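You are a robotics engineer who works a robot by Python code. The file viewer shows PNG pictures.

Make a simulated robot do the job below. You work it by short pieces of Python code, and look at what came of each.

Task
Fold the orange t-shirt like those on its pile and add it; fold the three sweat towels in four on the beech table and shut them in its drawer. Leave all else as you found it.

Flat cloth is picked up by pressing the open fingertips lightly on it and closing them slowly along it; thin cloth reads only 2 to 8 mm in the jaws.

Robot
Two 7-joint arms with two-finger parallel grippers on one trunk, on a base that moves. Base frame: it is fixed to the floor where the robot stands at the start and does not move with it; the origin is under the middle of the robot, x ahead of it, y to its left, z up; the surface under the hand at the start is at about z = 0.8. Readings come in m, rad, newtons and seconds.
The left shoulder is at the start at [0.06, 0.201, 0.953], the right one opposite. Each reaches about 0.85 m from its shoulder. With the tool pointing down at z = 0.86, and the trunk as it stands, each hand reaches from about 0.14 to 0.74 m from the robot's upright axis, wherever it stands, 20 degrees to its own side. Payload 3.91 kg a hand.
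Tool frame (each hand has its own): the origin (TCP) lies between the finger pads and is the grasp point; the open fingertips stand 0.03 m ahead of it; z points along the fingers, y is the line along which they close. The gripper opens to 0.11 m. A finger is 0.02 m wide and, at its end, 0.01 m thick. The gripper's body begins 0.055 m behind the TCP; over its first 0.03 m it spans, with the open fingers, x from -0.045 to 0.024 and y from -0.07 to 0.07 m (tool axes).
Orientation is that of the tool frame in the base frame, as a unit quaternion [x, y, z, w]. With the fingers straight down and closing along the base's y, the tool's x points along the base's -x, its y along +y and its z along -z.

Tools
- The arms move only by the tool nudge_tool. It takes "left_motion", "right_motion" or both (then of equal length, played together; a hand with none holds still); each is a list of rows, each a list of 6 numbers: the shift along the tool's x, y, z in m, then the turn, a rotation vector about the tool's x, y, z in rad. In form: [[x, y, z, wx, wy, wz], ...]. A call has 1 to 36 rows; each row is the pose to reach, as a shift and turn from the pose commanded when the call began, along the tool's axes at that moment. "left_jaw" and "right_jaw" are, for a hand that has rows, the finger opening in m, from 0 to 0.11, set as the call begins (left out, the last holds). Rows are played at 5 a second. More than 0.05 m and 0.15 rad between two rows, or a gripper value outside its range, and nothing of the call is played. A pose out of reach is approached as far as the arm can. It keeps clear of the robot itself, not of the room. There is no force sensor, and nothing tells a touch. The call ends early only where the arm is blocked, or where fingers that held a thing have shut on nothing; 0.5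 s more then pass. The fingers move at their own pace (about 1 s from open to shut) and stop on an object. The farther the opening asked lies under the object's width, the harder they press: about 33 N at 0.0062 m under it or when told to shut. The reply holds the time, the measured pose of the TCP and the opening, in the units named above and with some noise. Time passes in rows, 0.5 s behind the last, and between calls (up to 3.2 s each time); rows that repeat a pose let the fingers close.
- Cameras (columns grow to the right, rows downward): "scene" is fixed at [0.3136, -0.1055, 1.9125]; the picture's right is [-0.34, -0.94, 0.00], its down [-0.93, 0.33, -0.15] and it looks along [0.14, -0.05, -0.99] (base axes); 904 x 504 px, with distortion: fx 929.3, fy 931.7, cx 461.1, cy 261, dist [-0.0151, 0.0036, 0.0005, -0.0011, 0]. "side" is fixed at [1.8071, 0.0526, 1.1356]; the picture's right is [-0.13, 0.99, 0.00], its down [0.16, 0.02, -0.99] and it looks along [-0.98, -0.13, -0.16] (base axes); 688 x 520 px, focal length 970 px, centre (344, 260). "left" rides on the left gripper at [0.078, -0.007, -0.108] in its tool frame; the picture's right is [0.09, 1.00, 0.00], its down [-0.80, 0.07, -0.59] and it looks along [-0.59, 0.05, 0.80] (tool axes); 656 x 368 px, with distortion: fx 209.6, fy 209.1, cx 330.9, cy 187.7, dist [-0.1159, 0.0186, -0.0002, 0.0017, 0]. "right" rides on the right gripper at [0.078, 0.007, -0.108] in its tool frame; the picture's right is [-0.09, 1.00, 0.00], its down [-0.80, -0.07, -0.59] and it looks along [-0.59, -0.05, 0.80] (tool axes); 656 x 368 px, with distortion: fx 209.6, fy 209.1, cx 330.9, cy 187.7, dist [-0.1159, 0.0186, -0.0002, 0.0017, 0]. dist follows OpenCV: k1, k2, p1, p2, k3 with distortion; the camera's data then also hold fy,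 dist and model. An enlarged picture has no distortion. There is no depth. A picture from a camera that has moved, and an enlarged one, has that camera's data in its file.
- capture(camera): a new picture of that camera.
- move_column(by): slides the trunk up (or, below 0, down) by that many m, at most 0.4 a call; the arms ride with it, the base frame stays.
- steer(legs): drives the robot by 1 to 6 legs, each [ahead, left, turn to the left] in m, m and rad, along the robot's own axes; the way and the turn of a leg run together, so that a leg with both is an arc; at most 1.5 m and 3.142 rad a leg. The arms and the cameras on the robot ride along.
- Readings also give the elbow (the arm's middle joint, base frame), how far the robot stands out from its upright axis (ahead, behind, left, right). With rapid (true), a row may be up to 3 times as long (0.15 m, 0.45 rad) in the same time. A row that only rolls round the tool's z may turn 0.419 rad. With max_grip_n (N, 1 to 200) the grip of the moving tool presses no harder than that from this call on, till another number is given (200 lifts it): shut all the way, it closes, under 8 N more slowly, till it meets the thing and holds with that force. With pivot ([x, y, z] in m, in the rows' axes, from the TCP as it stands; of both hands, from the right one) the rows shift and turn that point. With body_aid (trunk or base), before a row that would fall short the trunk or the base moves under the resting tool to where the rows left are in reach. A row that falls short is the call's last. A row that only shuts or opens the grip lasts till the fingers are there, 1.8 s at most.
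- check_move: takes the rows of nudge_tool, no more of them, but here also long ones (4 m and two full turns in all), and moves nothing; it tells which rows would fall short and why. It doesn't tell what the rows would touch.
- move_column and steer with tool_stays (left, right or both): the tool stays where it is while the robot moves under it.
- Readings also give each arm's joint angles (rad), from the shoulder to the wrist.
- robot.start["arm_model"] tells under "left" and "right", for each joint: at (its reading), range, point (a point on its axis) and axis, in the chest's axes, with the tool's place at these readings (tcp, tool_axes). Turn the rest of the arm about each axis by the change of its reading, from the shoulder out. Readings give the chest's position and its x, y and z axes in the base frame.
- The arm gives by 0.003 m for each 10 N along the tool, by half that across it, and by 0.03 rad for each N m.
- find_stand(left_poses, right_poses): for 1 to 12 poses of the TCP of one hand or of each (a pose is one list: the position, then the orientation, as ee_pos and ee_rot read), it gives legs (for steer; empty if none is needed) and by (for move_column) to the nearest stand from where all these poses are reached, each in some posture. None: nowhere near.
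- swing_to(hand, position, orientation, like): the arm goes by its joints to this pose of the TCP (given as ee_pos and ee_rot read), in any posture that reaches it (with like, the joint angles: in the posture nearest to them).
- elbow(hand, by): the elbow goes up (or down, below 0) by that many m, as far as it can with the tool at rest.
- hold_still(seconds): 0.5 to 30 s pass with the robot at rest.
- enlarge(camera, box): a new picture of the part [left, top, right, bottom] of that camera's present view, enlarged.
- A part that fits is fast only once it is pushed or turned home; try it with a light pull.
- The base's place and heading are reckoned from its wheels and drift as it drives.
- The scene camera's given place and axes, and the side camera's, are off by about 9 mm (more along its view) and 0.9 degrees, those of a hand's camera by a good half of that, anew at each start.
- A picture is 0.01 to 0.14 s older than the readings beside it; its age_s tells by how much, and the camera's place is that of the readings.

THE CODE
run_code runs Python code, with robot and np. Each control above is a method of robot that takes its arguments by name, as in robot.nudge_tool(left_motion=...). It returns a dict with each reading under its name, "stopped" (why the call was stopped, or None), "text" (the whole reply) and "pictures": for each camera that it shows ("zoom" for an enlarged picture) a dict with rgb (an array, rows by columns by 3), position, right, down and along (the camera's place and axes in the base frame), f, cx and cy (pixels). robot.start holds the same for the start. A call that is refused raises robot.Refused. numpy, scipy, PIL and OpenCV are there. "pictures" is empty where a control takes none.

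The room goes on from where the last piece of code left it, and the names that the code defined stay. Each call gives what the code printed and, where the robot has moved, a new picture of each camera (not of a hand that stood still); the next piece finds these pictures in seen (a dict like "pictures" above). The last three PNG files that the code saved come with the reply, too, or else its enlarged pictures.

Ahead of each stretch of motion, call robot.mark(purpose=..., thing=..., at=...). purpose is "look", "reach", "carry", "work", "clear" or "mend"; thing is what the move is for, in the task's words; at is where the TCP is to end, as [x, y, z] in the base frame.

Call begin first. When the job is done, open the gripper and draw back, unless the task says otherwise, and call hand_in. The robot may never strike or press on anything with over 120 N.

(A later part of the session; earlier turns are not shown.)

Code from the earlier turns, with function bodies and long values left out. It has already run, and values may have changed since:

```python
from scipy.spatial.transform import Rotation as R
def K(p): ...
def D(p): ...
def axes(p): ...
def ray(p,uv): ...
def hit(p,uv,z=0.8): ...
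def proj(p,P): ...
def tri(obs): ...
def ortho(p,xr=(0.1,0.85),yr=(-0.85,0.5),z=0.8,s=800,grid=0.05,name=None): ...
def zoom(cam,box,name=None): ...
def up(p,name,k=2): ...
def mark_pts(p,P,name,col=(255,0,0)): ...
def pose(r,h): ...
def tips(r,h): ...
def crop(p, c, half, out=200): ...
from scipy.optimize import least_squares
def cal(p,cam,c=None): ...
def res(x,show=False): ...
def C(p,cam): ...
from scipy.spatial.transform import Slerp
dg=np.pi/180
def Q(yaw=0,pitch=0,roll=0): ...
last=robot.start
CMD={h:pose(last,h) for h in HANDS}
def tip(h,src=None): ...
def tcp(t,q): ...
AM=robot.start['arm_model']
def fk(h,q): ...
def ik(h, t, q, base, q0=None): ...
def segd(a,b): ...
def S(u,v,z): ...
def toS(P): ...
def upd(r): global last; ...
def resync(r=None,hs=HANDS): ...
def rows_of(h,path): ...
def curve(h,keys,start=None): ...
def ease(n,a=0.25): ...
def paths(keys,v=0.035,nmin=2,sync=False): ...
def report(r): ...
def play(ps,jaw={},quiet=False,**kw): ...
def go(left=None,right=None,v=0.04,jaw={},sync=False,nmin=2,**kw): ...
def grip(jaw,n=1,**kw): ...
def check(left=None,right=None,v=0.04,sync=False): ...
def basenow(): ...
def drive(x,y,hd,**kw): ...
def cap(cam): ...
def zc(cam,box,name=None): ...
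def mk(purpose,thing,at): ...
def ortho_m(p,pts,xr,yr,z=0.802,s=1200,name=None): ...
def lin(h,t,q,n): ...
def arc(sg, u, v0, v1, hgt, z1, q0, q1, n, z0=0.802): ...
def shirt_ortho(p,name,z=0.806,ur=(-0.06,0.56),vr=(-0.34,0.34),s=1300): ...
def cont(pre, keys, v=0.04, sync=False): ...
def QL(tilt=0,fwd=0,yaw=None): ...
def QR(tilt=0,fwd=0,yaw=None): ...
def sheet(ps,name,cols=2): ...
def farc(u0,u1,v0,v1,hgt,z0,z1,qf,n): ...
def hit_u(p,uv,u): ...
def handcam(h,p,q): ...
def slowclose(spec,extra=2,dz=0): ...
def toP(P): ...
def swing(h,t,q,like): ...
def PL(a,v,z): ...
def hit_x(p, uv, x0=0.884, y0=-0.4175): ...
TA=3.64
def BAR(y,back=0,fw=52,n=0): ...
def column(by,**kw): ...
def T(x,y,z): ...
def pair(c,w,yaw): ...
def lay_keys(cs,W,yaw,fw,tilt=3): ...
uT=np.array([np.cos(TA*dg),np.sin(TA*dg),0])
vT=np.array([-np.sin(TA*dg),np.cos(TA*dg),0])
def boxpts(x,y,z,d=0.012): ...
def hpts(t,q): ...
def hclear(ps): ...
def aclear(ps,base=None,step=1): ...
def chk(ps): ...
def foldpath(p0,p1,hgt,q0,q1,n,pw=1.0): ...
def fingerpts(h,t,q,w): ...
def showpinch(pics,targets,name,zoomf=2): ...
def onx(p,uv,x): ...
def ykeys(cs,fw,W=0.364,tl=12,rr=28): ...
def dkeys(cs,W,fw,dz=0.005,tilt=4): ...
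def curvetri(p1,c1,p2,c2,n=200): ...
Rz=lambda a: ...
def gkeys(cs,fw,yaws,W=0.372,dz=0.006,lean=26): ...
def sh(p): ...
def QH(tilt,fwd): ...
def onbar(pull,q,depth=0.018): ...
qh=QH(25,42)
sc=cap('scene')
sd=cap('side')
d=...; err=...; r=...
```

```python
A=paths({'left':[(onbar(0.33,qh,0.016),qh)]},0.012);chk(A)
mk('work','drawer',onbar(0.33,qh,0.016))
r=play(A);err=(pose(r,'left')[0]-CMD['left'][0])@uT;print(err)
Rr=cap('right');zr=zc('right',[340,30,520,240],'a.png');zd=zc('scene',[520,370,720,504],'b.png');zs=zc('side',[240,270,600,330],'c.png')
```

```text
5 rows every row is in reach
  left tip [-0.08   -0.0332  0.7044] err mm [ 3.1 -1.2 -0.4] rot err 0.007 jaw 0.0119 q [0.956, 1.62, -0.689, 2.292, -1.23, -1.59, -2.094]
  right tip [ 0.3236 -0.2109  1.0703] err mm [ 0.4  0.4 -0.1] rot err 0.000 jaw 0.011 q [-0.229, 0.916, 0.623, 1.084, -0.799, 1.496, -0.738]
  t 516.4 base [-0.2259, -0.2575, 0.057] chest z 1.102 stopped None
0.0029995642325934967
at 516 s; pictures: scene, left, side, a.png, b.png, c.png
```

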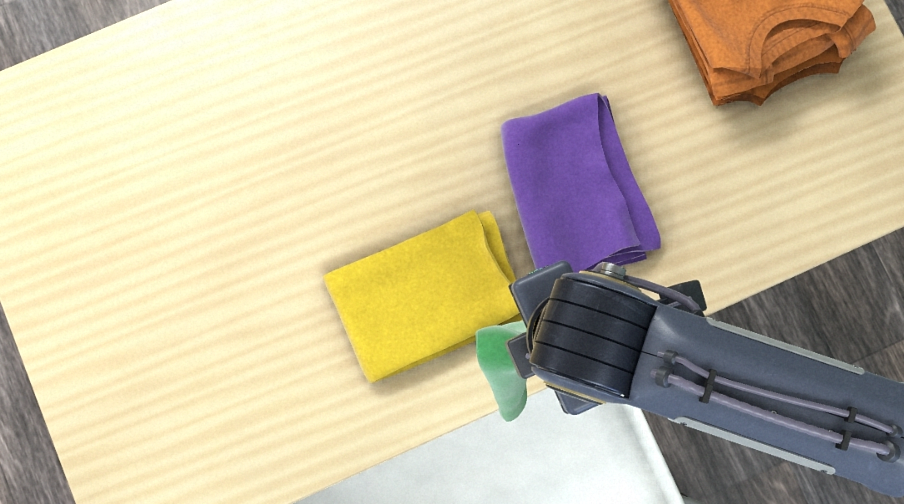

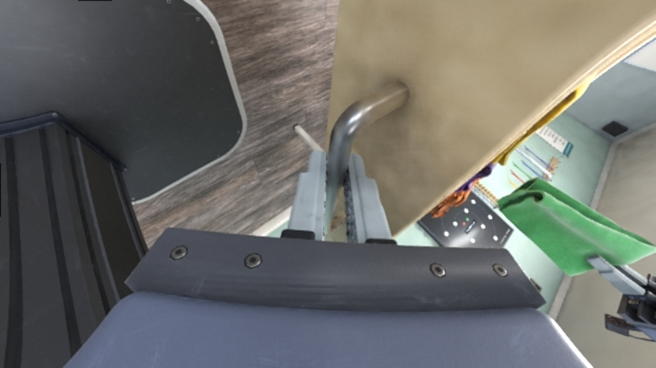

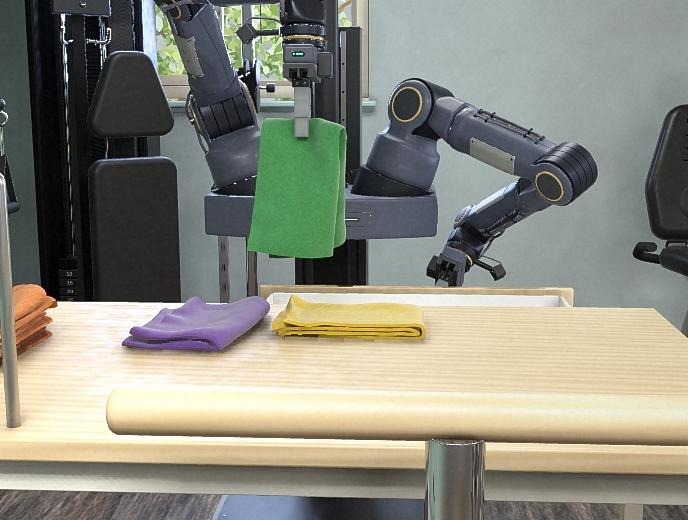

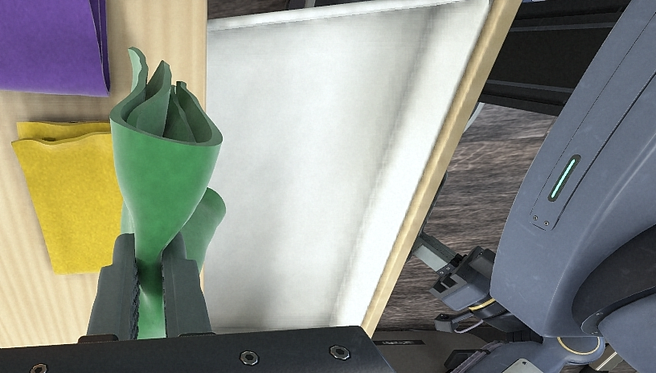

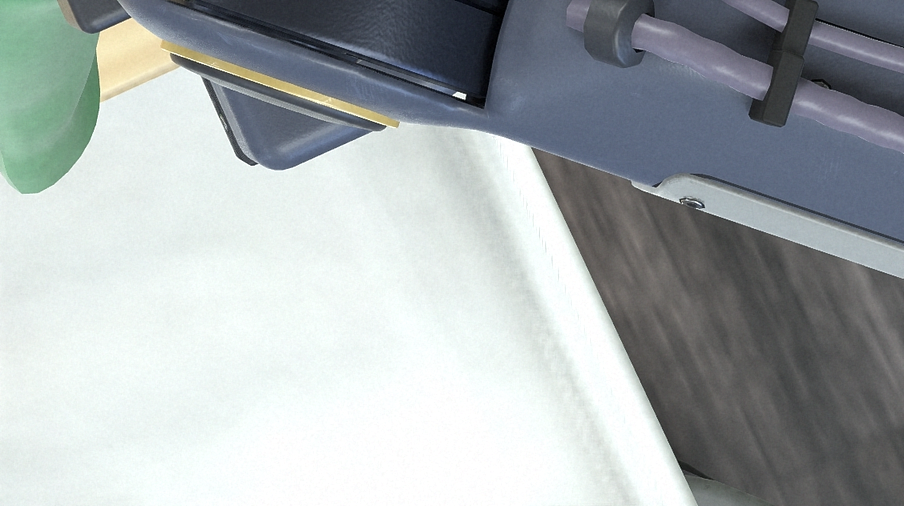

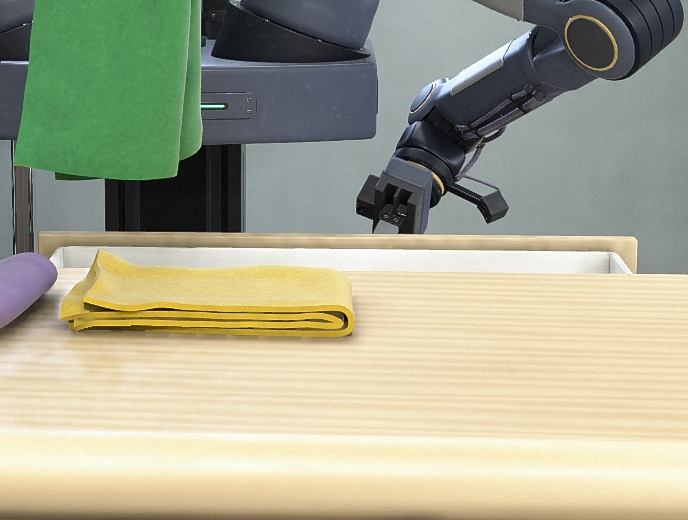

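```python
P0=T(0.2755,-0.005,0)-uT*0.3265   # point on the panel's front face
def onplane(p,uv,d):
    r_=ray(p,[uv])[0];o=np.array(p['position']);return o+r_*((P0+uT*d-o)@uT)/(r_@uT)
for d in(0.028,0.034): print('floor line',d,[onplane(zr,uv,d).round(3).tolist() for uv in[(428,30),(392,150),(345,290)]])
print('panel top back edge',[onplane(zr,uv,0.018).round(3).tolist() for uv in[(505,5),(440,165),(375,310)]])
print('rim',[onplane(zr,uv,0.02).round(3).tolist() for uv in[(490,5),(425,165),(362,320)]])
print('side: panel ends',onplane(sh(zs),(39,234),0.018),onplane(sh(zs),(636,238),0.018),'rim inner corners',onplane(sh(zs),(65,247),0.03),onplane(sh(zs),(610,253),0.03))
print('right wall',hit(zr,[(210,20),(400,0)],0.745),hit(zr,[(210,32),(400,12)],0.745),hit(sh(zd),[(530,147),(695,500)],0.745))
print('table edge',hit(zr,[(207,20),(205,280)],0.79))
```

```text
floor line 0.028 [[-0.005, -0.302, 0.677], [-0.014, -0.16, 0.686], [-0.031, 0.105, 0.686]]
floor line 0.034 [[0.001, -0.302, 0.687], [-0.008, -0.163, 0.696], [-0.024, 0.098, 0.696]]
panel top back edge [[-0.014, -0.319, 0.771], [-0.023, -0.164, 0.776], [-0.039, 0.083, 0.771]]
rim [[-0.012, -0.32, 0.754], [-0.022, -0.158, 0.753], [-0.04, 0.124, 0.752]]
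side: panel ends [-0.0114 -0.355   0.7674] [-0.0493  0.2407  0.7693] rim inner corners [-0.0012 -0.3263  0.7568] [-0.0356  0.2146  0.7563]
right wall [[ 0.2749 -0.3169  0.745 ]
 [ 0.0758 -0.3274  0.745 ]] [[ 0.2741 -0.3063  0.745 ]
 [ 0.0718 -0.3175  0.745 ]] [[ 0.2148 -0.3243  0.745 ]
 [ 0.0918 -0.333   0.745 ]]
table edge [[ 0.2816 -0.3149  0.79  ]
 [ 0.2603  0.0101  0.79  ]]
at 516 s; pictures: none, as the robot has not moved
```

```python
D0=T(-0.017,-0.056,0)
def DR(u,v,z): return D0+uT*u+vT*v+[0,0,z]
a=tip('left');ax=qh.apply([0,0,1])
kl=[(a-ax*0.036,qh),(T(-0.10,0.07,0.81),QH(25,25)),(T(0.02,0.2,0.89),Q(-55,12,-3)),(T(0.22,0.24,0.92),Q(-10,8,-8))]
def QRf(f,tl=0): return R.from_rotvec(-vT*f*dg)*QR(tl,0,TA)
kr=[(DR(0.262,-0.06,1.06),QRf(4)),(DR(0.25,0.012,0.99),QRf(6)),(DR(0.25,0.012,0.90),QRf(10))]
A={**paths({'left':kl},0.035),**paths({'right':kr},0.022)}
print(len(A['left']),len(A['right']),hclear(A).min());chk(A);aclear(A,step=6)
kr2=[(DR(0.24,0.012,0.872),QRf(12)),(DR(0.20,0.012,0.852),QRf(16)),(DR(0.155,0.012,0.82),QRf(18)),(DR(0.10,0.012,0.76),QRf(16)),(DR(0.062,0.012,0.708),QRf(12)),(DR(0.035,0.012,0.715),QRf(0))]
B=cont(A,{'right':kr2},0.025);chk(B);aclear(B,step=6)
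```

```text
23 22 0.136
23 rows every row is in reach
[(0, np.float64(0.403), np.float64(0.0)), (6, np.float64(0.338), np.float64(0.0)), (12, np.float64(0.082), np.float64(0.0)), (18, np.float64(0.042), np.float64(0.0)), (22, np.float64(0.047), np.float64(0.0))]
{'left': array([-0.06,  1.39, -1.84,  1.38, -1.64, -1.67,  1.52]), 'right': array([-0.56,  1.3 ,  0.49,  1.13, -0.97,  1.14, -0.27])}
42 rows every row is in reach
[(0, np.float64(0.403), np.float64(0.0)), (6, np.float64(0.338), np.float64(0.0)), (12, np.float64(0.082), np.float64(0.0)), (18, np.float64(0.042), np.float64(0.0)), (24, np.float64(0.06), np.float64(0.0)), (30, np.float64(0.084), np.float64(0.0)), (36, np.float64(0.115), np.float64(0.0)), (41, np.float64(0.133), np.float64(0.0))]
{'left': array([-0.06,  1.39, -1.84,  1.38, -1.64, -1.67,  1.52]), 'right': array([-0.67,  1.57,  0.44,  1.51, -1.19,  0.76,  0.31])}
at 516 s; pictures: scene, side
```

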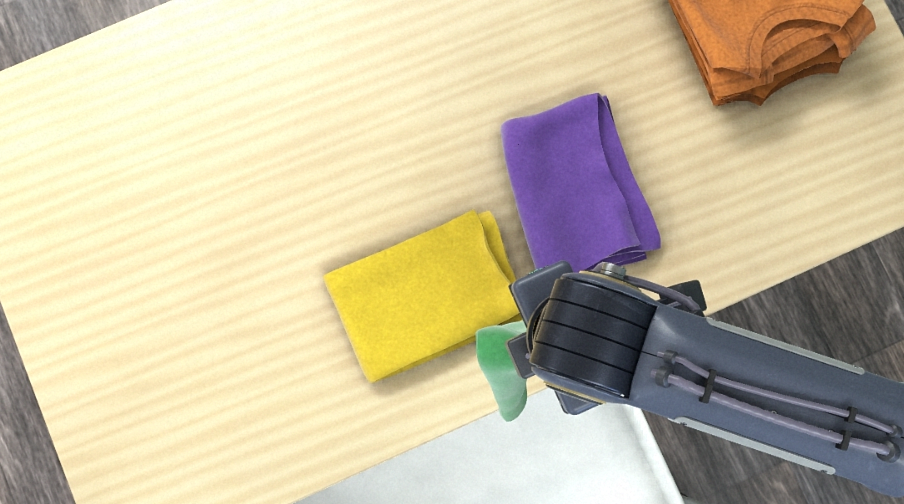

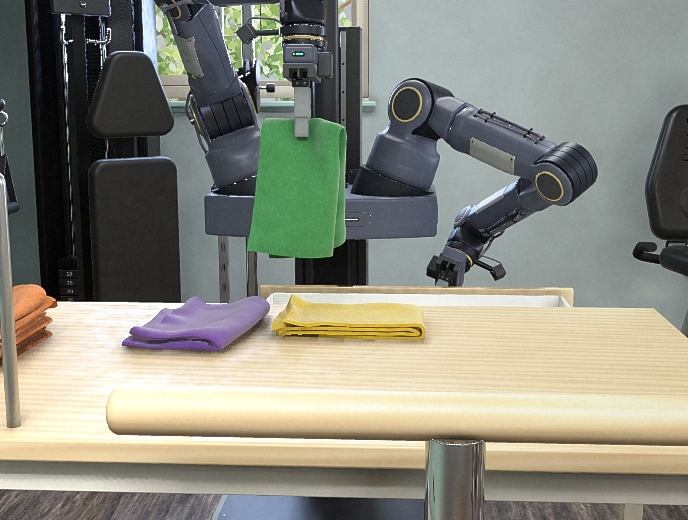

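```python
def fkw(h,x,base=None):
    base=base or basenow();B=R.from_euler('z',base[2]);o=np.array([base[0],base[1],base[3]]);F=fk(h,x)
    q=B*F[1];return B.apply(F[0])+o+q.apply([0,0,0.03]),q
def toD(P): P=np.array(P)-D0;return np.c_[P@uT,P@vT,P[:,2]]
q0=last['left_joint angles']
for t,q in[(a-ax*0.036,qh),(T(-0.10,0.04,0.80),QH(25,30))]: q0,e,_=ik('left',t,q,basenow(),q0)
print(np.round(q0,2),e)
tw,qw=T(0.22,0.24,0.92),Q(-10,8,-8)
q1,e,el=ik('left',tw,qw,basenow(),[0.8,0.6,0.2,1.7,-0.5,0.8,0.2]);print(np.round(q1,2),e,el[3])
for s_ in np.linspace(0,1,11):
    t,q=fkw('left',q0+(q1-q0)*s_);P=hpts(t,q);print(round(s_,1),t.round(3),'min z',P[:,2].min().round(3))
```

```text
[ 0.67  1.29 -1.17  2.45 -1.55 -1.58 -1.69] 1.2157011018497768e-06
[ 0.91  0.65  0.48  1.39 -0.46  1.02 -0.59] 8.687602032440996e-07 [-0.0684  0.1983  1.2998]
0.0 [-0.1   0.04  0.8 ] min z 0.779
0.1 [-0.099  0.068  0.753] min z 0.735
0.2 [-0.083  0.105  0.712] min z 0.698
0.3 [-0.054  0.148  0.683] min z 0.672
0.4 [-0.015  0.191  0.67 ] min z 0.661
0.5 [0.028 0.23  0.674] min z 0.666
0.6 [0.073 0.259 0.694] min z 0.687
0.7 [0.117 0.276 0.73 ] min z 0.724
0.8 [0.157 0.278 0.78 ] min z 0.776
0.9 [0.193 0.265 0.843] min z 0.842
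1.0 [0.22 0.24 0.92] min z 0.914
at 516 s; pictures: none, as the robot has not moved
```

```python
HS=np.array([[sx*0.01,sy*0.035,0.03] for sx in(-1,1) for sy in(-1,1)]+[[x,y,-0.055] for x in(-0.045,0.024) for y in(-0.07,0.07)]+[[0.1,0,-0.1],[-0.07,0,-0.13],[0,0,-0.2]])
def slabpen(P,m=0.04):
    b=basenow();Lc=R.from_euler('z',b[2]).inv().apply(P-[b[0],b[1],0])
    d=np.max(np.c_[Lc[:,0]-0.205,np.abs(Lc[:,1])-0.24,0.86-Lc[:,2],-0.2-Lc[:,0]],axis=1);return np.maximum(0,m-d)
def drawerpen(P,m=0.03):
    d_=toD(P);d=np.max(np.c_[-0.085-d_[:,0],np.abs(d_[:,1])-0.30,d_[:,2]-0.77],axis=1);return np.maximum(0,m-d)
qs,e,_=ik('left',a-ax*0.04,qh,basenow(),last['left_joint angles'])
N=10
def cost(x):
    Qm=np.vstack([qs,x.reshape(-1,7),q1]);out=[np.diff(Qm,axis=0).ravel(),2*np.diff(Qm,2,axis=0).ravel()];TP=[]
    for i,qq in enumerate(Qm):
        t,q=fkw('left',qq);TP.append(t)
        if 0<i<N:
            P=tcp(t,q)+q.apply(HS);out+=[40*drawerpen(P,min(0.04,0.012*i)),40*slabpen(P,0.05)]
    out.append(8*np.diff(TP,axis=0).ravel());return np.concatenate(out)
x0=np.linspace(qs,q1,N+1)[1:-1].copy();x0[:,1]-=0.45*np.sin(np.linspace(0,np.pi,N+1))[1:-1]
so=least_squares(cost,x0.ravel(),max_nfev=25);Qm=np.vstack([qs,so.x.reshape(-1,7),q1])
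keys=[fkw('left',qq) for qq in Qm]
for qq,(t,q) in zip(Qm,keys): print(np.round(qq,2),t.round(3),q.apply([0,0,1]).round(2),hpts(t,q)[:,2].min().round(3))
keys[0]=(a-ax*0.04,qh)
AL=paths({'left':keys},0.035);chk(AL);aclear(AL,step=4)
```

```text
[ 0.99  1.57 -0.82  2.33 -1.36 -1.63 -2.1 ] [-0.109 -0.017  0.732] [ 0.63 -0.38 -0.67] 0.705
[ 0.97  1.18 -0.85  2.39 -1.43 -1.41 -1.9 ] [-0.093  0.057  0.767] [ 0.59 -0.27 -0.76] 0.744
[ 0.92  0.84 -0.77  2.48 -1.45 -1.21 -1.72] [-0.052  0.084  0.813] [ 0.62 -0.18 -0.76] 0.79
[ 0.86  0.64 -0.63  2.48 -1.39 -0.97 -1.56] [-0.019  0.106  0.828] [ 0.6  -0.14 -0.79] 0.806
[ 0.82  0.51 -0.46  2.44 -1.29 -0.7  -1.41] [0.017 0.129 0.834] [ 0.56 -0.09 -0.83] 0.814
[ 0.78  0.44 -0.27  2.36 -1.17 -0.42 -1.27] [0.054 0.153 0.84 ] [ 0.49 -0.02 -0.87] 0.822
[ 0.77  0.41 -0.08  2.25 -1.03 -0.13 -1.13] [0.092 0.176 0.848] [ 0.41  0.04 -0.91] 0.833
[ 0.77  0.43  0.08  2.09 -0.89  0.17 -0.99] [0.127 0.197 0.86 ] [ 0.31  0.09 -0.95] 0.848
[ 0.8   0.48  0.23  1.89 -0.74  0.46 -0.86] [0.161 0.214 0.876] [ 0.21  0.08 -0.97] 0.868
[ 0.85  0.55  0.36  1.65 -0.6   0.75 -0.72] [0.192 0.228 0.896] [ 0.14 -0.   -0.99] 0.892
[ 0.91  0.65  0.48  1.39 -0.46  1.02 -0.59] [0.22 0.24 0.92] [ 0.11 -0.16 -0.98] 0.914
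25 rows every row is in reach
[(0, np.float64(0.403), np.float64(0.0)), (4, np.float64(0.403), np.float64(0.0)), (8, np.float64(0.403), np.float64(0.0)), (12, np.float64(0.311), np.float64(0.0)), (16, np.float64(0.24), np.float64(0.0)), (20, np.float64(0.245), np.float64(0.0)), (24, np.float64(0.267), np.float64(0.0)), (24, np.float64(0.267), np.float64(0.0))]
{'left': array([-0.09,  1.17, -1.56,  1.38, -1.91, -1.43,  1.57]), 'right': array([-0.23,  0.93,  0.62,  1.06, -0.8 ,  1.5 , -0.75])}
at 516 s; pictures: scene, side
```

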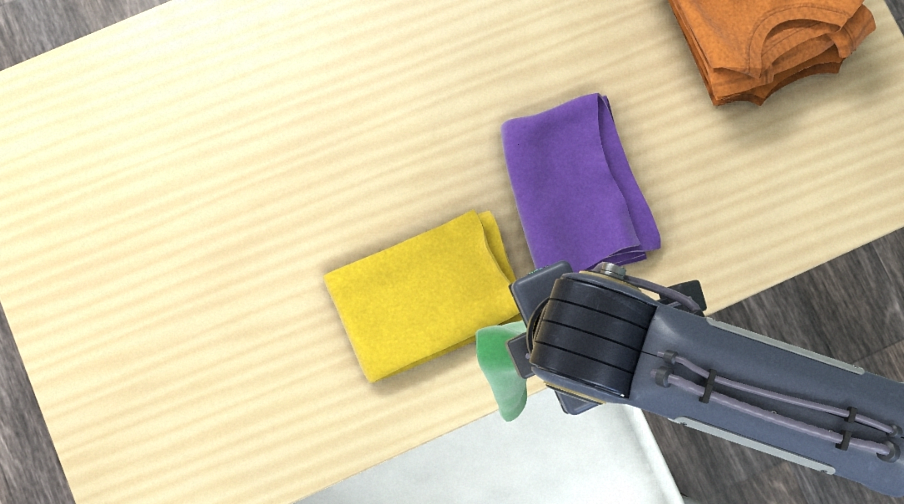

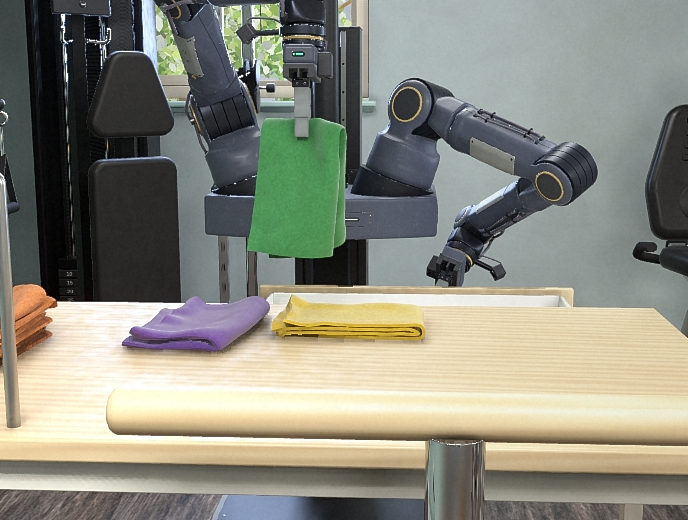

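```python
from PIL import Image
ps_=cap('scene');pd_=cap('side');pl_=cap('left');pr_=cap('right')
Image.fromarray(ps_['rgb']).save('a.png');Image.fromarray(pd_['rgb']).save('b.png')
Image.fromarray(np.vstack([pl_['rgb'],pr_['rgb']])).save('c.png')
report(last)
print(len(AL) if not isinstance(AL,dict) else {k:len(v) for k,v in AL.items()})
A_=AL['left'] if isinstance(AL,dict) else AL
for t,q in A_: print(np.round(t,3),np.round(q.apply([0,0,1]),2),np.round(q.apply([0,1,0]),2))
print(last['left_elbow'] if 'left_elbow' in last else list(last.keys()))
```

```text
left tip [-0.08   -0.0332  0.7044] err mm [ 3.1 -1.2 -0.4] rot err 0.007 jaw 0.0119 q [0.956, 1.62, -0.689, 2.292, -1.23, -1.59, -2.094]
  right tip [ 0.3236 -0.2109  1.0703] err mm [ 0.4  0.4 -0.1] rot err 0.000 jaw 0.011 q [-0.229, 0.916, 0.623, 1.084, -0.799, 1.496, -0.738]
  t 516.4 base [-0.2259, -0.2575, 0.057] chest z 1.102 stopped None
{'left': 25}
[-0.093 -0.029  0.713] [ 0.63 -0.38 -0.67] [0.74 0.05 0.67]
[-0.104 -0.024  0.723] [ 0.63 -0.38 -0.67] [0.74 0.05 0.67]
[-0.108 -0.015  0.734] [ 0.63 -0.38 -0.68] [0.74 0.05 0.67]
[-0.106  0.004  0.744] [ 0.62 -0.35 -0.7 ] [0.76 0.05 0.65]
[-0.101  0.032  0.754] [ 0.61 -0.31 -0.73] [0.78 0.05 0.63]
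[-0.093  0.057  0.768] [ 0.6  -0.26 -0.76] [0.79 0.05 0.6 ]
[-0.075  0.072  0.792] [ 0.61 -0.22 -0.76] [0.79 0.08 0.61]
[-0.051  0.085  0.814] [ 0.62 -0.18 -0.76] [0.78 0.11 0.61]
[-0.024  0.102  0.827] [ 0.61 -0.14 -0.78] [0.8  0.12 0.59]
[0.004 0.121 0.832] [ 0.57 -0.1  -0.81] [0.82 0.14 0.56]
[0.032 0.139 0.836] [ 0.53 -0.06 -0.85] [0.84 0.17 0.51]
[0.061 0.157 0.841] [ 0.48 -0.01 -0.88] [0.86 0.23 0.46]
[0.087 0.173 0.847] [ 0.42  0.04 -0.91] [0.86 0.32 0.41]
[0.109 0.186 0.853] [ 0.37  0.07 -0.93] [0.84 0.41 0.36]
[0.127 0.196 0.86 ] [ 0.31  0.09 -0.95] [0.8  0.51 0.31]
[0.143 0.205 0.867] [ 0.27  0.09 -0.96] [0.75 0.61 0.27]
[0.157 0.212 0.874] [ 0.23  0.08 -0.97] [0.69 0.69 0.22]
[0.171 0.219 0.881] [ 0.19  0.06 -0.98] [0.61 0.77 0.17]
[0.183 0.224 0.889] [ 0.16  0.03 -0.99] [0.53 0.84 0.11]
[0.193 0.229 0.896] [ 0.14 -0.01 -0.99] [0.45 0.89 0.06]
[0.201 0.232 0.903] [ 0.13 -0.05 -0.99] [0.38 0.93 0.  ]
[0.208 0.235 0.908] [ 0.12 -0.09 -0.99] [ 0.32  0.95 -0.05]
[0.213 0.237 0.913] [ 0.11 -0.12 -0.99] [ 0.26  0.96 -0.09]
[0.217 0.239 0.917] [ 0.11 -0.14 -0.98] [ 0.22  0.97 -0.12]
[0.22 0.24 0.92] [ 0.11 -0.16 -0.98] [ 0.19  0.97 -0.14]
[0.006, 0.211, 0.992]
at 516 s; pictures: a.png, b.png, c.png
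```

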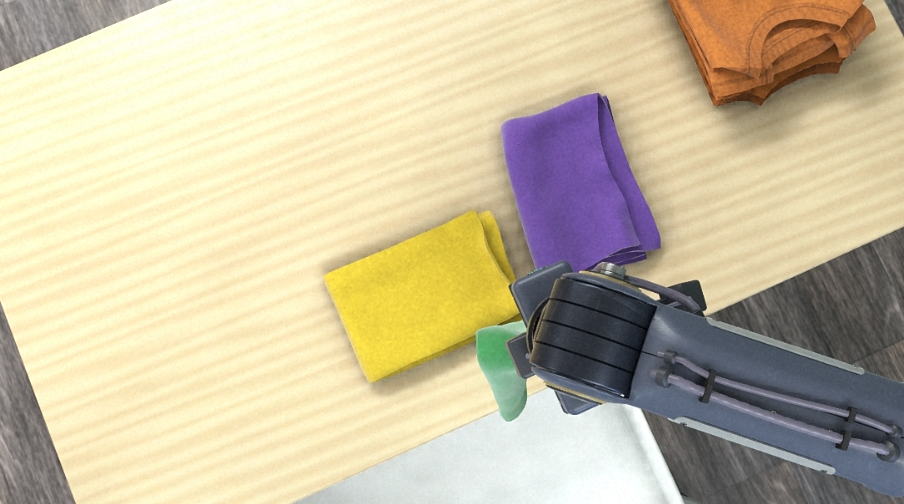

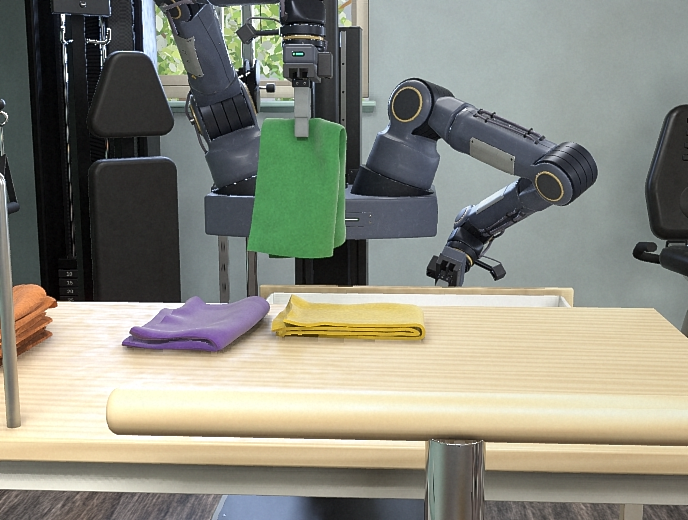

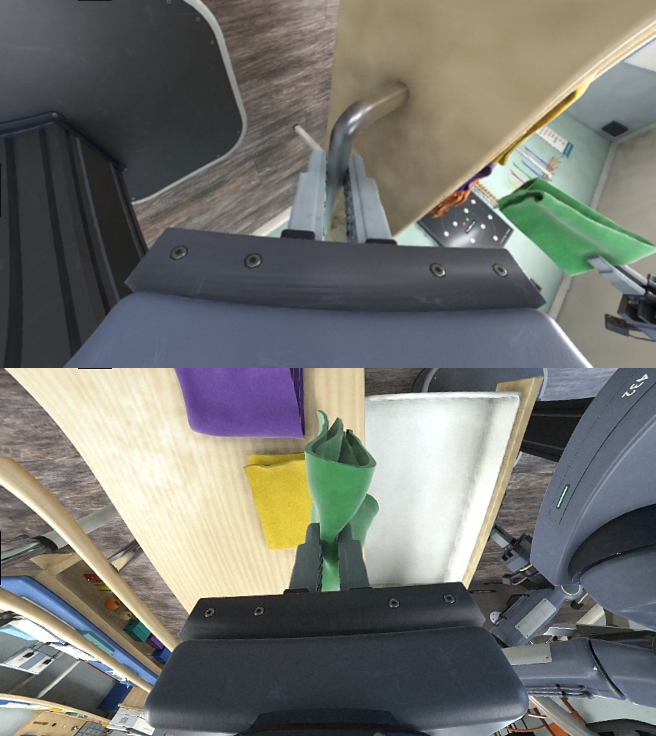

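```python
mk('clear','drawer',tcp(*AL['left'][-1]))
grip({'left':0.037},quiet=True,max_grip_n=25)
r=play(AL)
print(r['left_elbow'],r['right_elbow'])
```

```text
left tip [0.2206 0.2399 0.9207] err mm [ 0.7 -0.1  0.7] rot err 0.005 jaw 0.0367 q [-0.091, 1.08, -1.461, 1.408, -2.025, -1.349, 1.59]
  right tip [ 0.3235 -0.2108  1.0703] err mm [ 0.3  0.5 -0.1] rot err 0.000 jaw 0.011 q [-0.229, 0.915, 0.623, 1.086, -0.799, 1.496, -0.738]
  t 522.9 base [-0.2259, -0.2575, 0.057] chest z 1.102 stopped None
[0.12, -0.007, 1.261] [0.109, -0.454, 1.317]
at 523 s; pictures: scene, left, side
```

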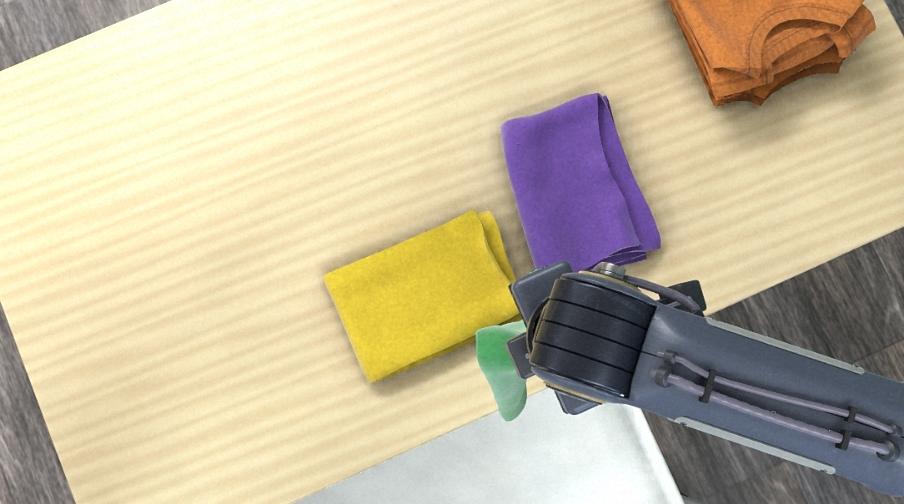

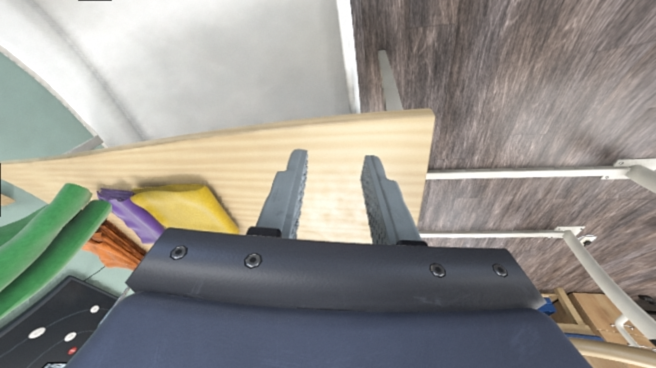

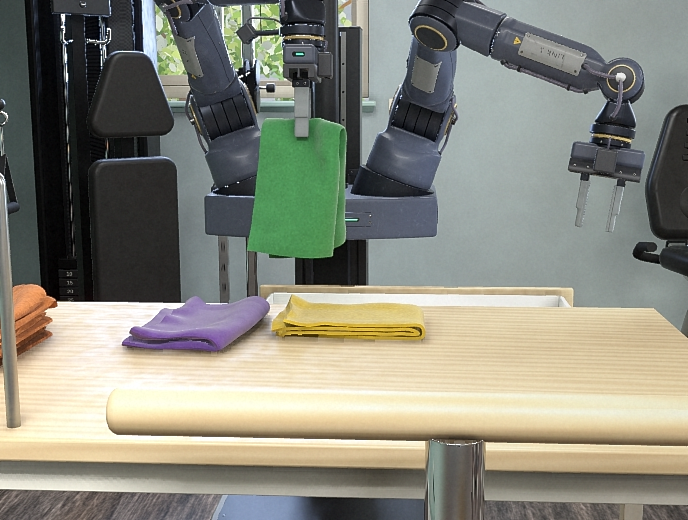

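```python
qc=np.array(last['left_joint angles']);print(np.round(AM['left']['range'],2))
_,_,PL=ik('left',tip('left'),CMD['left'][1],basenow(),qc);print(np.round(PL,3))
# self-motion curve
def selfm(h,q0,dq3,n):
    out=[];q=np.array(q0);t,qq=tip(h),CMD[h][1]
    for i in range(n):
        g=q.copy();g[2]+=dq3
        q,e,P=ik(h,t,qq,basenow(),g);out.append((q,e,P));
    return out
for q,e,P in selfm('left',qc,0.6,14): print(np.round(q,2),round(e,4),np.round(P[3],3))
q1=np.array([0.91,0.65,0.48,1.39,-0.46,1.02,-0.59])
print('swing')
for s in np.linspace(0,1,11):
    t,q=fkw('left',qc+(q1-qc)*s);print(np.round(t,3))
```

```text
[[-2.25  2.25]
 [-1.47  2.06]
 [-2.57  2.57]
 [ 0.03  2.65]
 [-2.86  2.86]
 [-2.01  2.01]
 [-3.    3.  ]]
[[-0.176 -0.108  0.951]
 [-0.179 -0.053  1.102]
 [-0.09  -0.038  1.149]
 [ 0.117 -0.005  1.258]
 [ 0.142  0.086  1.223]
 [ 0.194  0.278  1.15 ]
 [ 0.202  0.267  1.082]
 [ 0.217  0.245  0.949]]
[-0.05  0.95 -1.25  1.38 -2.21 -1.22  1.69] 0.0 [0.092 0.018 1.291]
[ 0.03  0.83 -1.03  1.38 -2.42 -1.11  1.8 ] 0.0 [0.065 0.046 1.314]
[ 0.13  0.73 -0.79  1.38 -2.64 -1.04  1.92] 0.0 [0.037 0.075 1.328]
[ 0.25  0.67 -0.58  1.38 -2.81 -0.99  2.04] 0.0 [0.016 0.098 1.333]
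[ 0.25  0.67 -0.58  1.38 -2.81 -0.99  2.04] 0.0 [0.016 0.098 1.333]
[ 0.25  0.67 -0.58  1.38 -2.81 -0.99  2.04] 0.0 [0.016 0.098 1.333]
[ 0.25  0.67 -0.58  1.38 -2.81 -0.99  2.04] 0.0 [0.016 0.098 1.333]
[ 0.25  0.67 -0.58  1.38 -2.81 -0.99  2.04] 0.0 [0.016 0.098 1.333]
[ 0.25  0.67 -0.58  1.38 -2.81 -0.99  2.04] 0.0 [0.016 0.098 1.333]
[ 0.25  0.67 -0.58  1.38 -2.81 -0.99  2.04] 0.0 [0.016 0.098 1.333]
[ 0.25  0.67 -0.58  1.38 -2.81 -0.99  2.04] 0.0 [0.016 0.098 1.333]
[ 0.25  0.67 -0.58  1.38 -2.81 -0.99  2.04] 0.0 [0.016 0.098 1.333]
[ 0.25  0.67 -0.58  1.38 -2.81 -0.99  2.04] 0.0 [0.016 0.098 1.333]
[ 0.25  0.67 -0.58  1.38 -2.81 -0.99  2.04] 0.0 [0.016 0.098 1.333]
swing
[0.214 0.239 0.923]
[0.26  0.263 0.892]
[0.296 0.292 0.877]
[0.318 0.325 0.872]
[0.322 0.357 0.869]
[0.31  0.381 0.866]
[0.289 0.388 0.861]
[0.265 0.376 0.857]
[0.245 0.344 0.861]
[0.231 0.296 0.881]
[0.219 0.239 0.919]
at 523 s; pictures: none, as the robot has not moved
```

```python
qup=np.array([0.25,0.67,-0.58,1.38,-2.81,-0.99,2.04])
def trace(h,keys,q0,n=6):
    t0,r0=fkw(h,q0);q=np.array(q0)
    for t1,r1 in keys:
        for s in np.linspace(0,1,n+1)[1:]:
            rr=Slerp([0,1],R.concatenate([r0,r1]))(s);q,e,P=ik(h,t0+(t1-t0)*s,rr,basenow(),q)
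        print(np.round(t1,3),np.round(q,2),'e',round(e,4),'elbow',np.round(P[3],2));t0,r0=t1,r1
    return q
ky=[(T(0.42,0.0,0.88),Q(5,15,-12)),(T(0.425,-0.021,0.8065),Q(5,15,-12)),(T(0.41,-0.06,1.03),Q(5,15,0)),(DR(0.25,0.175,1.0),Q(94,0,-8)),(DR(0.25,0.175,0.9),Q(94,0,-8)),(DR(0.06,0.175,0.71),Q(94,0,-10)),(DR(0.03,0.175,0.85),Q(94,0,0))]
print('family now');trace('left',ky,qup)
print('family q1');trace('left',ky,q1)
ky2=[(T(0.42,0.0,0.88),Q(5,15,-12)),(T(0.425,-0.021,0.8065),Q(5,15,-12)),(T(0.41,-0.06,1.03),Q(5,15,0)),(DR(0.25,0.175,1.0),QH(0,8)),(DR(0.25,0.175,0.9),QH(0,8)),(DR(0.06,0.175,0.71),QH(0,10)),(DR(0.03,0.175,0.85),QH(10,10)),(DR(-0.1,0.12,0.80),QH(25,35)),(onbar(0.33,qh,0.016),qh)]
print('family now, -90');trace('left',ky2,qup)
print('family q1, -90');trace('left',ky2,q1)
print(np.round(Q(94,0,-8).apply([0,0,1]),2),np.round(Q(5,15,-12).apply([0,0,1]),2))
```

```text
family now
[0.42 0.   0.88] [-0.16  1.04 -0.55  1.16 -2.64 -0.78  2.71] e 0.0 elbow [ 0.11 -0.02  1.28]
[ 0.425 -0.021  0.806] [-0.12  1.19 -0.5   1.12 -2.6  -0.66  2.69] e 0.0 elbow [ 0.13 -0.03  1.23]
[ 0.41 -0.06  1.03] [-0.65  1.02 -1.06  1.12 -2.58 -1.08  2.95] e 0.0 elbow [ 0.06 -0.14  1.33]
[0.221 0.135 1.   ] [-0.35  1.56 -2.21  1.91 -1.57 -1.86  2.95] e 0.0653 elbow [ 0.14 -0.14  1.15]
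[0.221 0.135 0.9  ] [-0.46  1.21 -1.53  1.98 -1.57 -1.05  2.95] e 0.0434 elbow [ 0.11 -0.13  1.26]
[0.032 0.122 0.71 ] [-0.11  1.51 -1.13  2.22 -0.95 -1.02  2.37] e 0.0 elbow [ 0.16 -0.06  1.14]
[0.002 0.121 0.85 ] [-0.41  1.24 -1.58  2.35 -1.68 -1.02  2.76] e 0.0 elbow [ 0.12 -0.12  1.25]
family q1
[0.42 0.   0.88] [ 0.29  1.    0.33  1.16 -0.54  0.79  0.16] e 0.0 elbow [0.09 0.1  1.25]
[ 0.425 -0.021  0.806] [ 0.27  1.15  0.29  1.12 -0.58  0.67  0.19] e 0.0 elbow [0.11 0.09 1.2 ]
[ 0.41 -0.06  1.03] [-0.06  0.81  0.21  1.12 -0.62  1.1   0.43] e 0.0 elbow [0.06 0.03 1.33]
[0.221 0.135 1.   ] [ 0.17  0.35 -0.13  1.69 -0.32  0.89  1.44] e 0.0 elbow [-0.07  0.08  1.39]
[0.221 0.135 0.9  ] [ 0.24  0.54 -0.16  1.77 -0.34  0.61  1.45] e 0.0 elbow [-0.02  0.1   1.36]
[0.032 0.122 0.71 ] [ 0.5   0.94 -0.4   2.22 -0.46 -0.38  1.33] e 0.0 elbow [0.05 0.15 1.25]
[0.002 0.121 0.85 ] [ 0.31  0.36 -0.43  2.35 -0.48  0.26  1.33] e 0.0 elbow [-0.07  0.1   1.39]
family now, -90
[0.42 0.   0.88] [-0.16  1.04 -0.55  1.16 -2.64 -0.78  2.71] e 0.0 elbow [ 0.11 -0.02  1.28]
[ 0.425 -0.021  0.806] [-0.12  1.19 -0.5   1.12 -2.6  -0.66  2.69] e 0.0 elbow [ 0.13 -0.03  1.23]
[ 0.41 -0.06  1.03] [-0.65  1.02 -1.06  1.12 -2.58 -1.08  2.95] e 0.0 elbow [ 0.06 -0.14  1.33]
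[0.221 0.135 1.   ] [-0.5   0.57 -1.1   1.69 -2.81 -0.89  0.92] e 0.0 elbow [-0.02 -0.03  1.4 ]
[0.221 0.135 0.9  ] [-0.27  0.72 -0.91  1.77 -2.65 -0.64  0.78] e 0.0 elbow [ 0.03 -0.01  1.36]
[0.032 0.122 0.71 ] [ 0.89  0.88  0.03  2.22 -2.81  0.35  0.34] e 0.0 elbow [-0.03  0.22  1.24]
[0.002 0.121 0.85 ] [ 0.78  0.31 -0.16  2.34 -2.81 -0.26  0.29] e 0.0 elbow [-0.12  0.13  1.38]
[-0.124  0.057  0.8  ] [ 2.2   0.74  0.42  2.36 -2.64 -0.44 -1.  ] e 0.0 elbow [-0.33  0.2   1.27]
[-0.083 -0.032  0.705] [ 2.2   1.34  0.32  2.29 -1.61 -0.18 -2.34] e 0.0 elbow [-0.39  0.21  1.08]
family q1, -90
[0.42 0.   0.88] [ 0.29  1.    0.33  1.16 -0.54  0.79  0.16] e 0.0 elbow [0.09 0.1  1.25]
[ 0.425 -0.021  0.806] [ 0.27  1.15  0.29  1.12 -0.58  0.67  0.19] e 0.0 elbow [0.11 0.09 1.2 ]
[ 0.41 -0.06  1.03] [-0.06  0.81  0.21  1.12 -0.62  1.1   0.43] e 0.0 elbow [0.06 0.03 1.33]
[0.221 0.135 1.   ] [ 0.68  0.38  0.52  1.69 -0.61  0.98 -1.49] e 0.0 elbow [-0.09  0.14  1.37]
[0.221 0.135 0.9  ] [ 0.67  0.56  0.41  1.77 -0.78  0.74 -1.37] e 0.0 elbow [-0.05  0.16  1.33]
[0.032 0.122 0.71 ] [ 1.21  0.93  0.39  2.22 -2.39  0.5  -0.25] e 0.0 elbow [-0.1   0.26  1.2 ]
[0.002 0.121 0.85 ] [ 1.7   0.46  0.9   2.34 -0.95  0.4  -1.64] e 0.0 elbow [-0.21  0.19  1.34]
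[-0.124  0.057  0.8  ] [ 2.2   0.88  0.66  2.42 -0.53  0.15 -2.95] e 0.0414 elbow [-0.35  0.21  1.23]
[-0.083 -0.032  0.705] [ 1.93  1.28  0.1   2.29 -1.52 -0.46 -2.33] e 0.0 elbow [-0.31  0.26  1.09]
[ 0.14  0.01 -0.99] [ 0.27 -0.19 -0.94]
at 523 s; pictures: none, as the robot has not moved
```

```python
tw2=T(0.33,0.21,0.96);qw2=Q(0,15,-12)
x,e,P=ik('left',tw2,qw2,basenow(),q1);print(np.round(x,2),e,np.round(P[3:],2))
for s in np.linspace(0,1,11):
    t,q=fkw('left',qc+(x-qc)*s);hp=hpts(t,q);print(np.round(t,3),'min z',round(hp[:,2].min(),3),'max y',round(hp[:,1].max(),3))
# room to the left of the table
pl_=seen['left'];Image.fromarray(pl_['rgb']).resize((1312,736)).save('a.png')
```

```text
[ 0.73  0.77  0.5   1.11 -0.4   1.08 -0.39] 5.743353561575821e-07 [[-0.02  0.19  1.28]
 [ 0.07  0.21  1.25]
 [ 0.27  0.26  1.18]
 [ 0.29  0.24  1.12]
 [ 0.32  0.22  0.99]]
[0.214 0.239 0.923] min z 0.917 max y 0.332
[0.277 0.257 0.896] min z 0.892 max y 0.344
[0.331 0.278 0.887] min z 0.876 max y 0.353
[0.37  0.303 0.889] min z 0.872 max y 0.366
[0.39  0.331 0.895] min z 0.875 max y 0.38
[0.392 0.353 0.898] min z 0.877 max y 0.388
[0.381 0.362 0.896] min z 0.876 max y 0.394
[0.366 0.351 0.893] min z 0.876 max y 0.383
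[0.351 0.319 0.897] min z 0.885 max y 0.366
[0.341 0.269 0.917] min z 0.913 max y 0.338
[0.33 0.21 0.96] min z 0.95 max y 0.315
at 523 s; pictures: a.png
```

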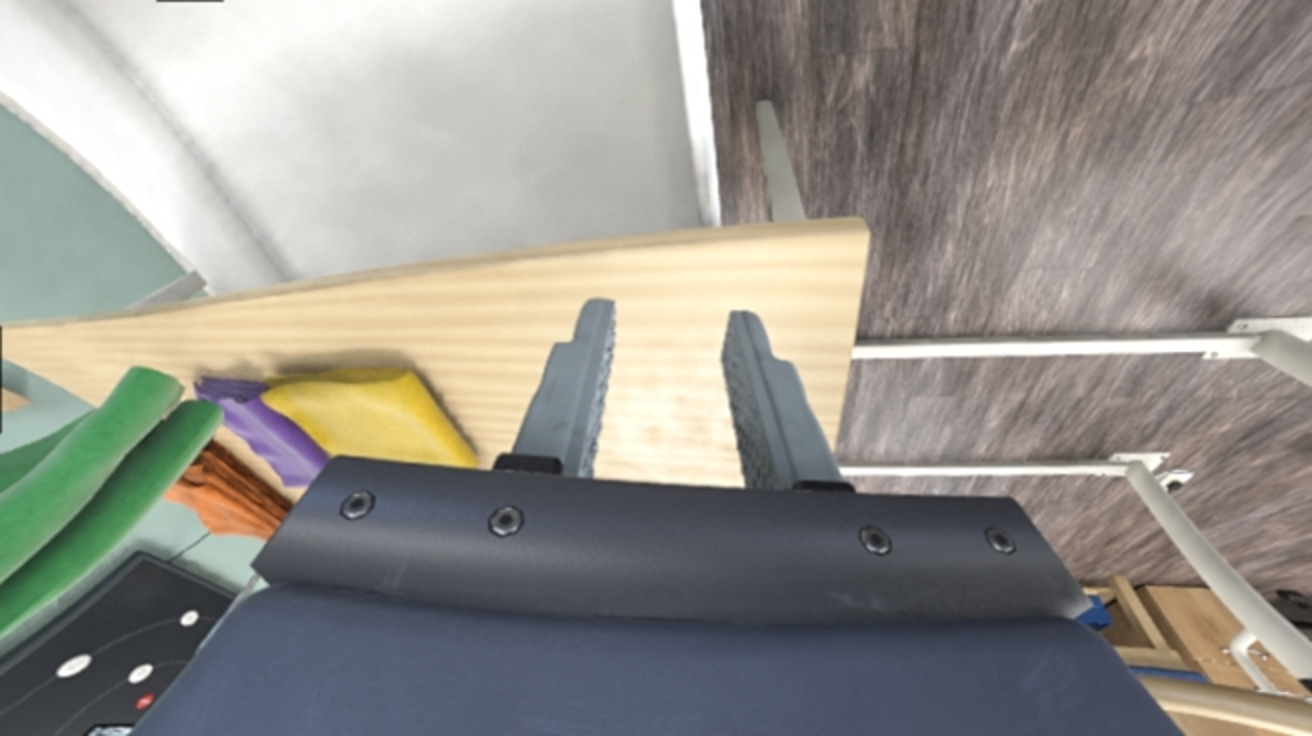

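```python
mk('reach','sweat towels',tcp(tw2,qw2))
try:
    r=swing('left',tw2,qw2,q1);print(r['left_elbow'])
except robot.Refused as e: print(e)
```

```text
left tip [0.3301 0.2098 0.9596] err mm [-0.  -0.1 -0.4] rot err 0.004 jaw 0.0367 q [0.737, 0.74, 0.476, 1.145, -0.37, 1.058, -0.403]
  right tip [ 0.3235 -0.2107  1.0703] err mm [ 0.3  0.6 -0.1] rot err 0.000 jaw 0.011 q [-0.229, 0.915, 0.623, 1.084, -0.799, 1.497, -0.738]
  t 527.7 base [-0.2259, -0.2574, 0.057] chest z 1.1016 stopped None
[-0.019, 0.186, 1.284]
at 528 s; pictures: scene, left, side
```

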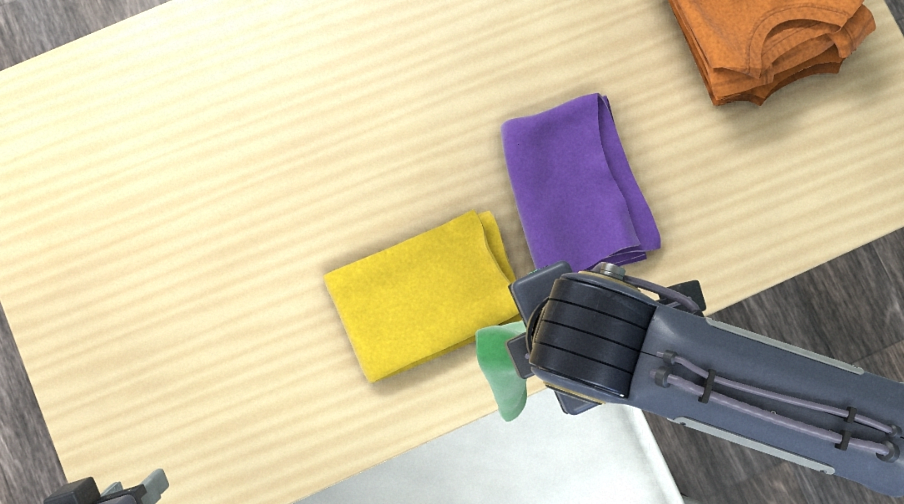

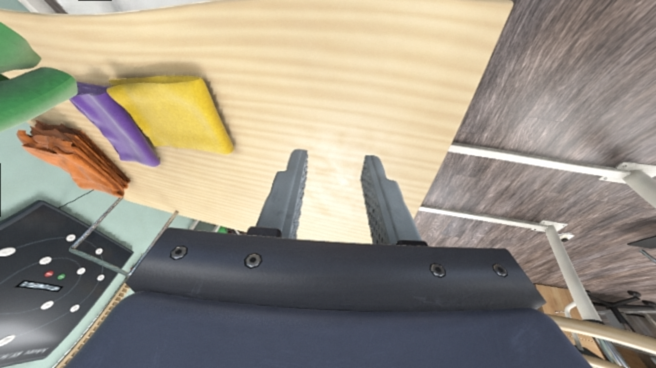

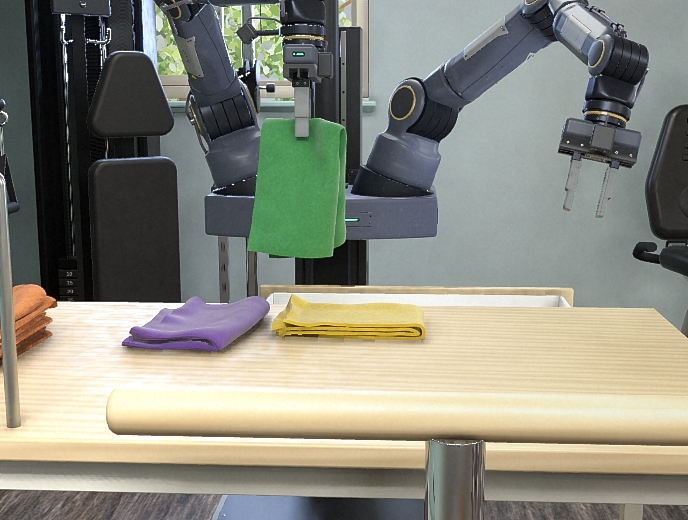

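```python
for t,q in kr: print(np.round(t,3),np.round(q.apply([0,0,1]),2))
ps=paths({'right':kr},0.035)
chk(ps);print(hclear(ps).min());aclear(ps,step=4)
```

```text
[ 0.248 -0.099  1.06 ] [ 0.07  0.   -1.  ]
[ 0.232 -0.028  0.99 ] [ 0.1   0.01 -0.99]
[ 0.232 -0.028  0.9  ] [ 0.17  0.01 -0.98]
14 rows every row is in reach
0.128
[(0, np.float64(0.403), np.float64(0.0)), (4, np.float64(0.357), np.float64(0.0)), (8, np.float64(0.268), np.float64(0.0)), (12, np.float64(0.265), np.float64(0.0)), (13, np.float64(0.267), np.float64(0.0))]
{'left': array([ 0.72,  0.76,  0.47,  1.11, -0.38,  1.07, -0.4 ]), 'right': array([-0.56,  1.29,  0.49,  1.13, -0.97,  1.14, -0.27])}
at 528 s; pictures: scene, side
```

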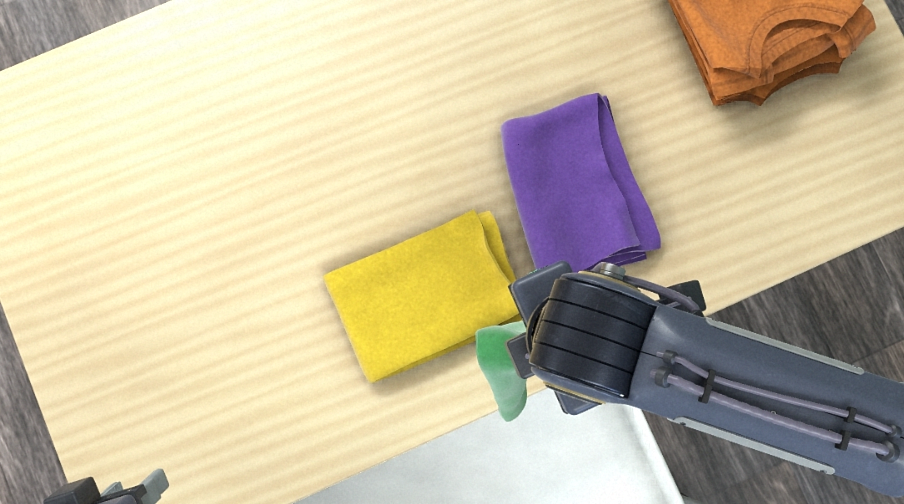

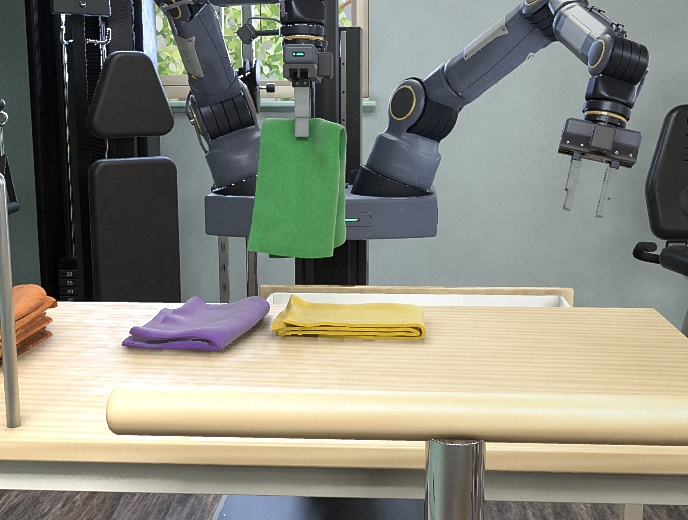

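```python
kr=[(DR(0.262,-0.06,1.06),QRf(3)),(DR(0.228,0.012,1.005),QRf(4)),(DR(0.243,0.012,0.90),QRf(8))]
mk('carry','sweat towels',tcp(*kr[-1]))
r=go(right=kr,v=0.03)
```

```text
left tip [0.3301 0.21   0.9597] err mm [-0.   0.1 -0.3] rot err 0.004 jaw 0.0367 q [0.737, 0.738, 0.476, 1.145, -0.37, 1.059, -0.401]
  right tip [ 0.2246 -0.0286  0.8997] err mm [-0.1 -0.1 -0.3] rot err 0.004 jaw 0.011 q [-0.555, 1.279, 0.506, 1.161, -0.948, 1.141, -0.264]
  t 532.1 base [-0.2259, -0.2574, 0.057] chest z 1.1012 stopped None
at 532 s; pictures: scene, right, side
```

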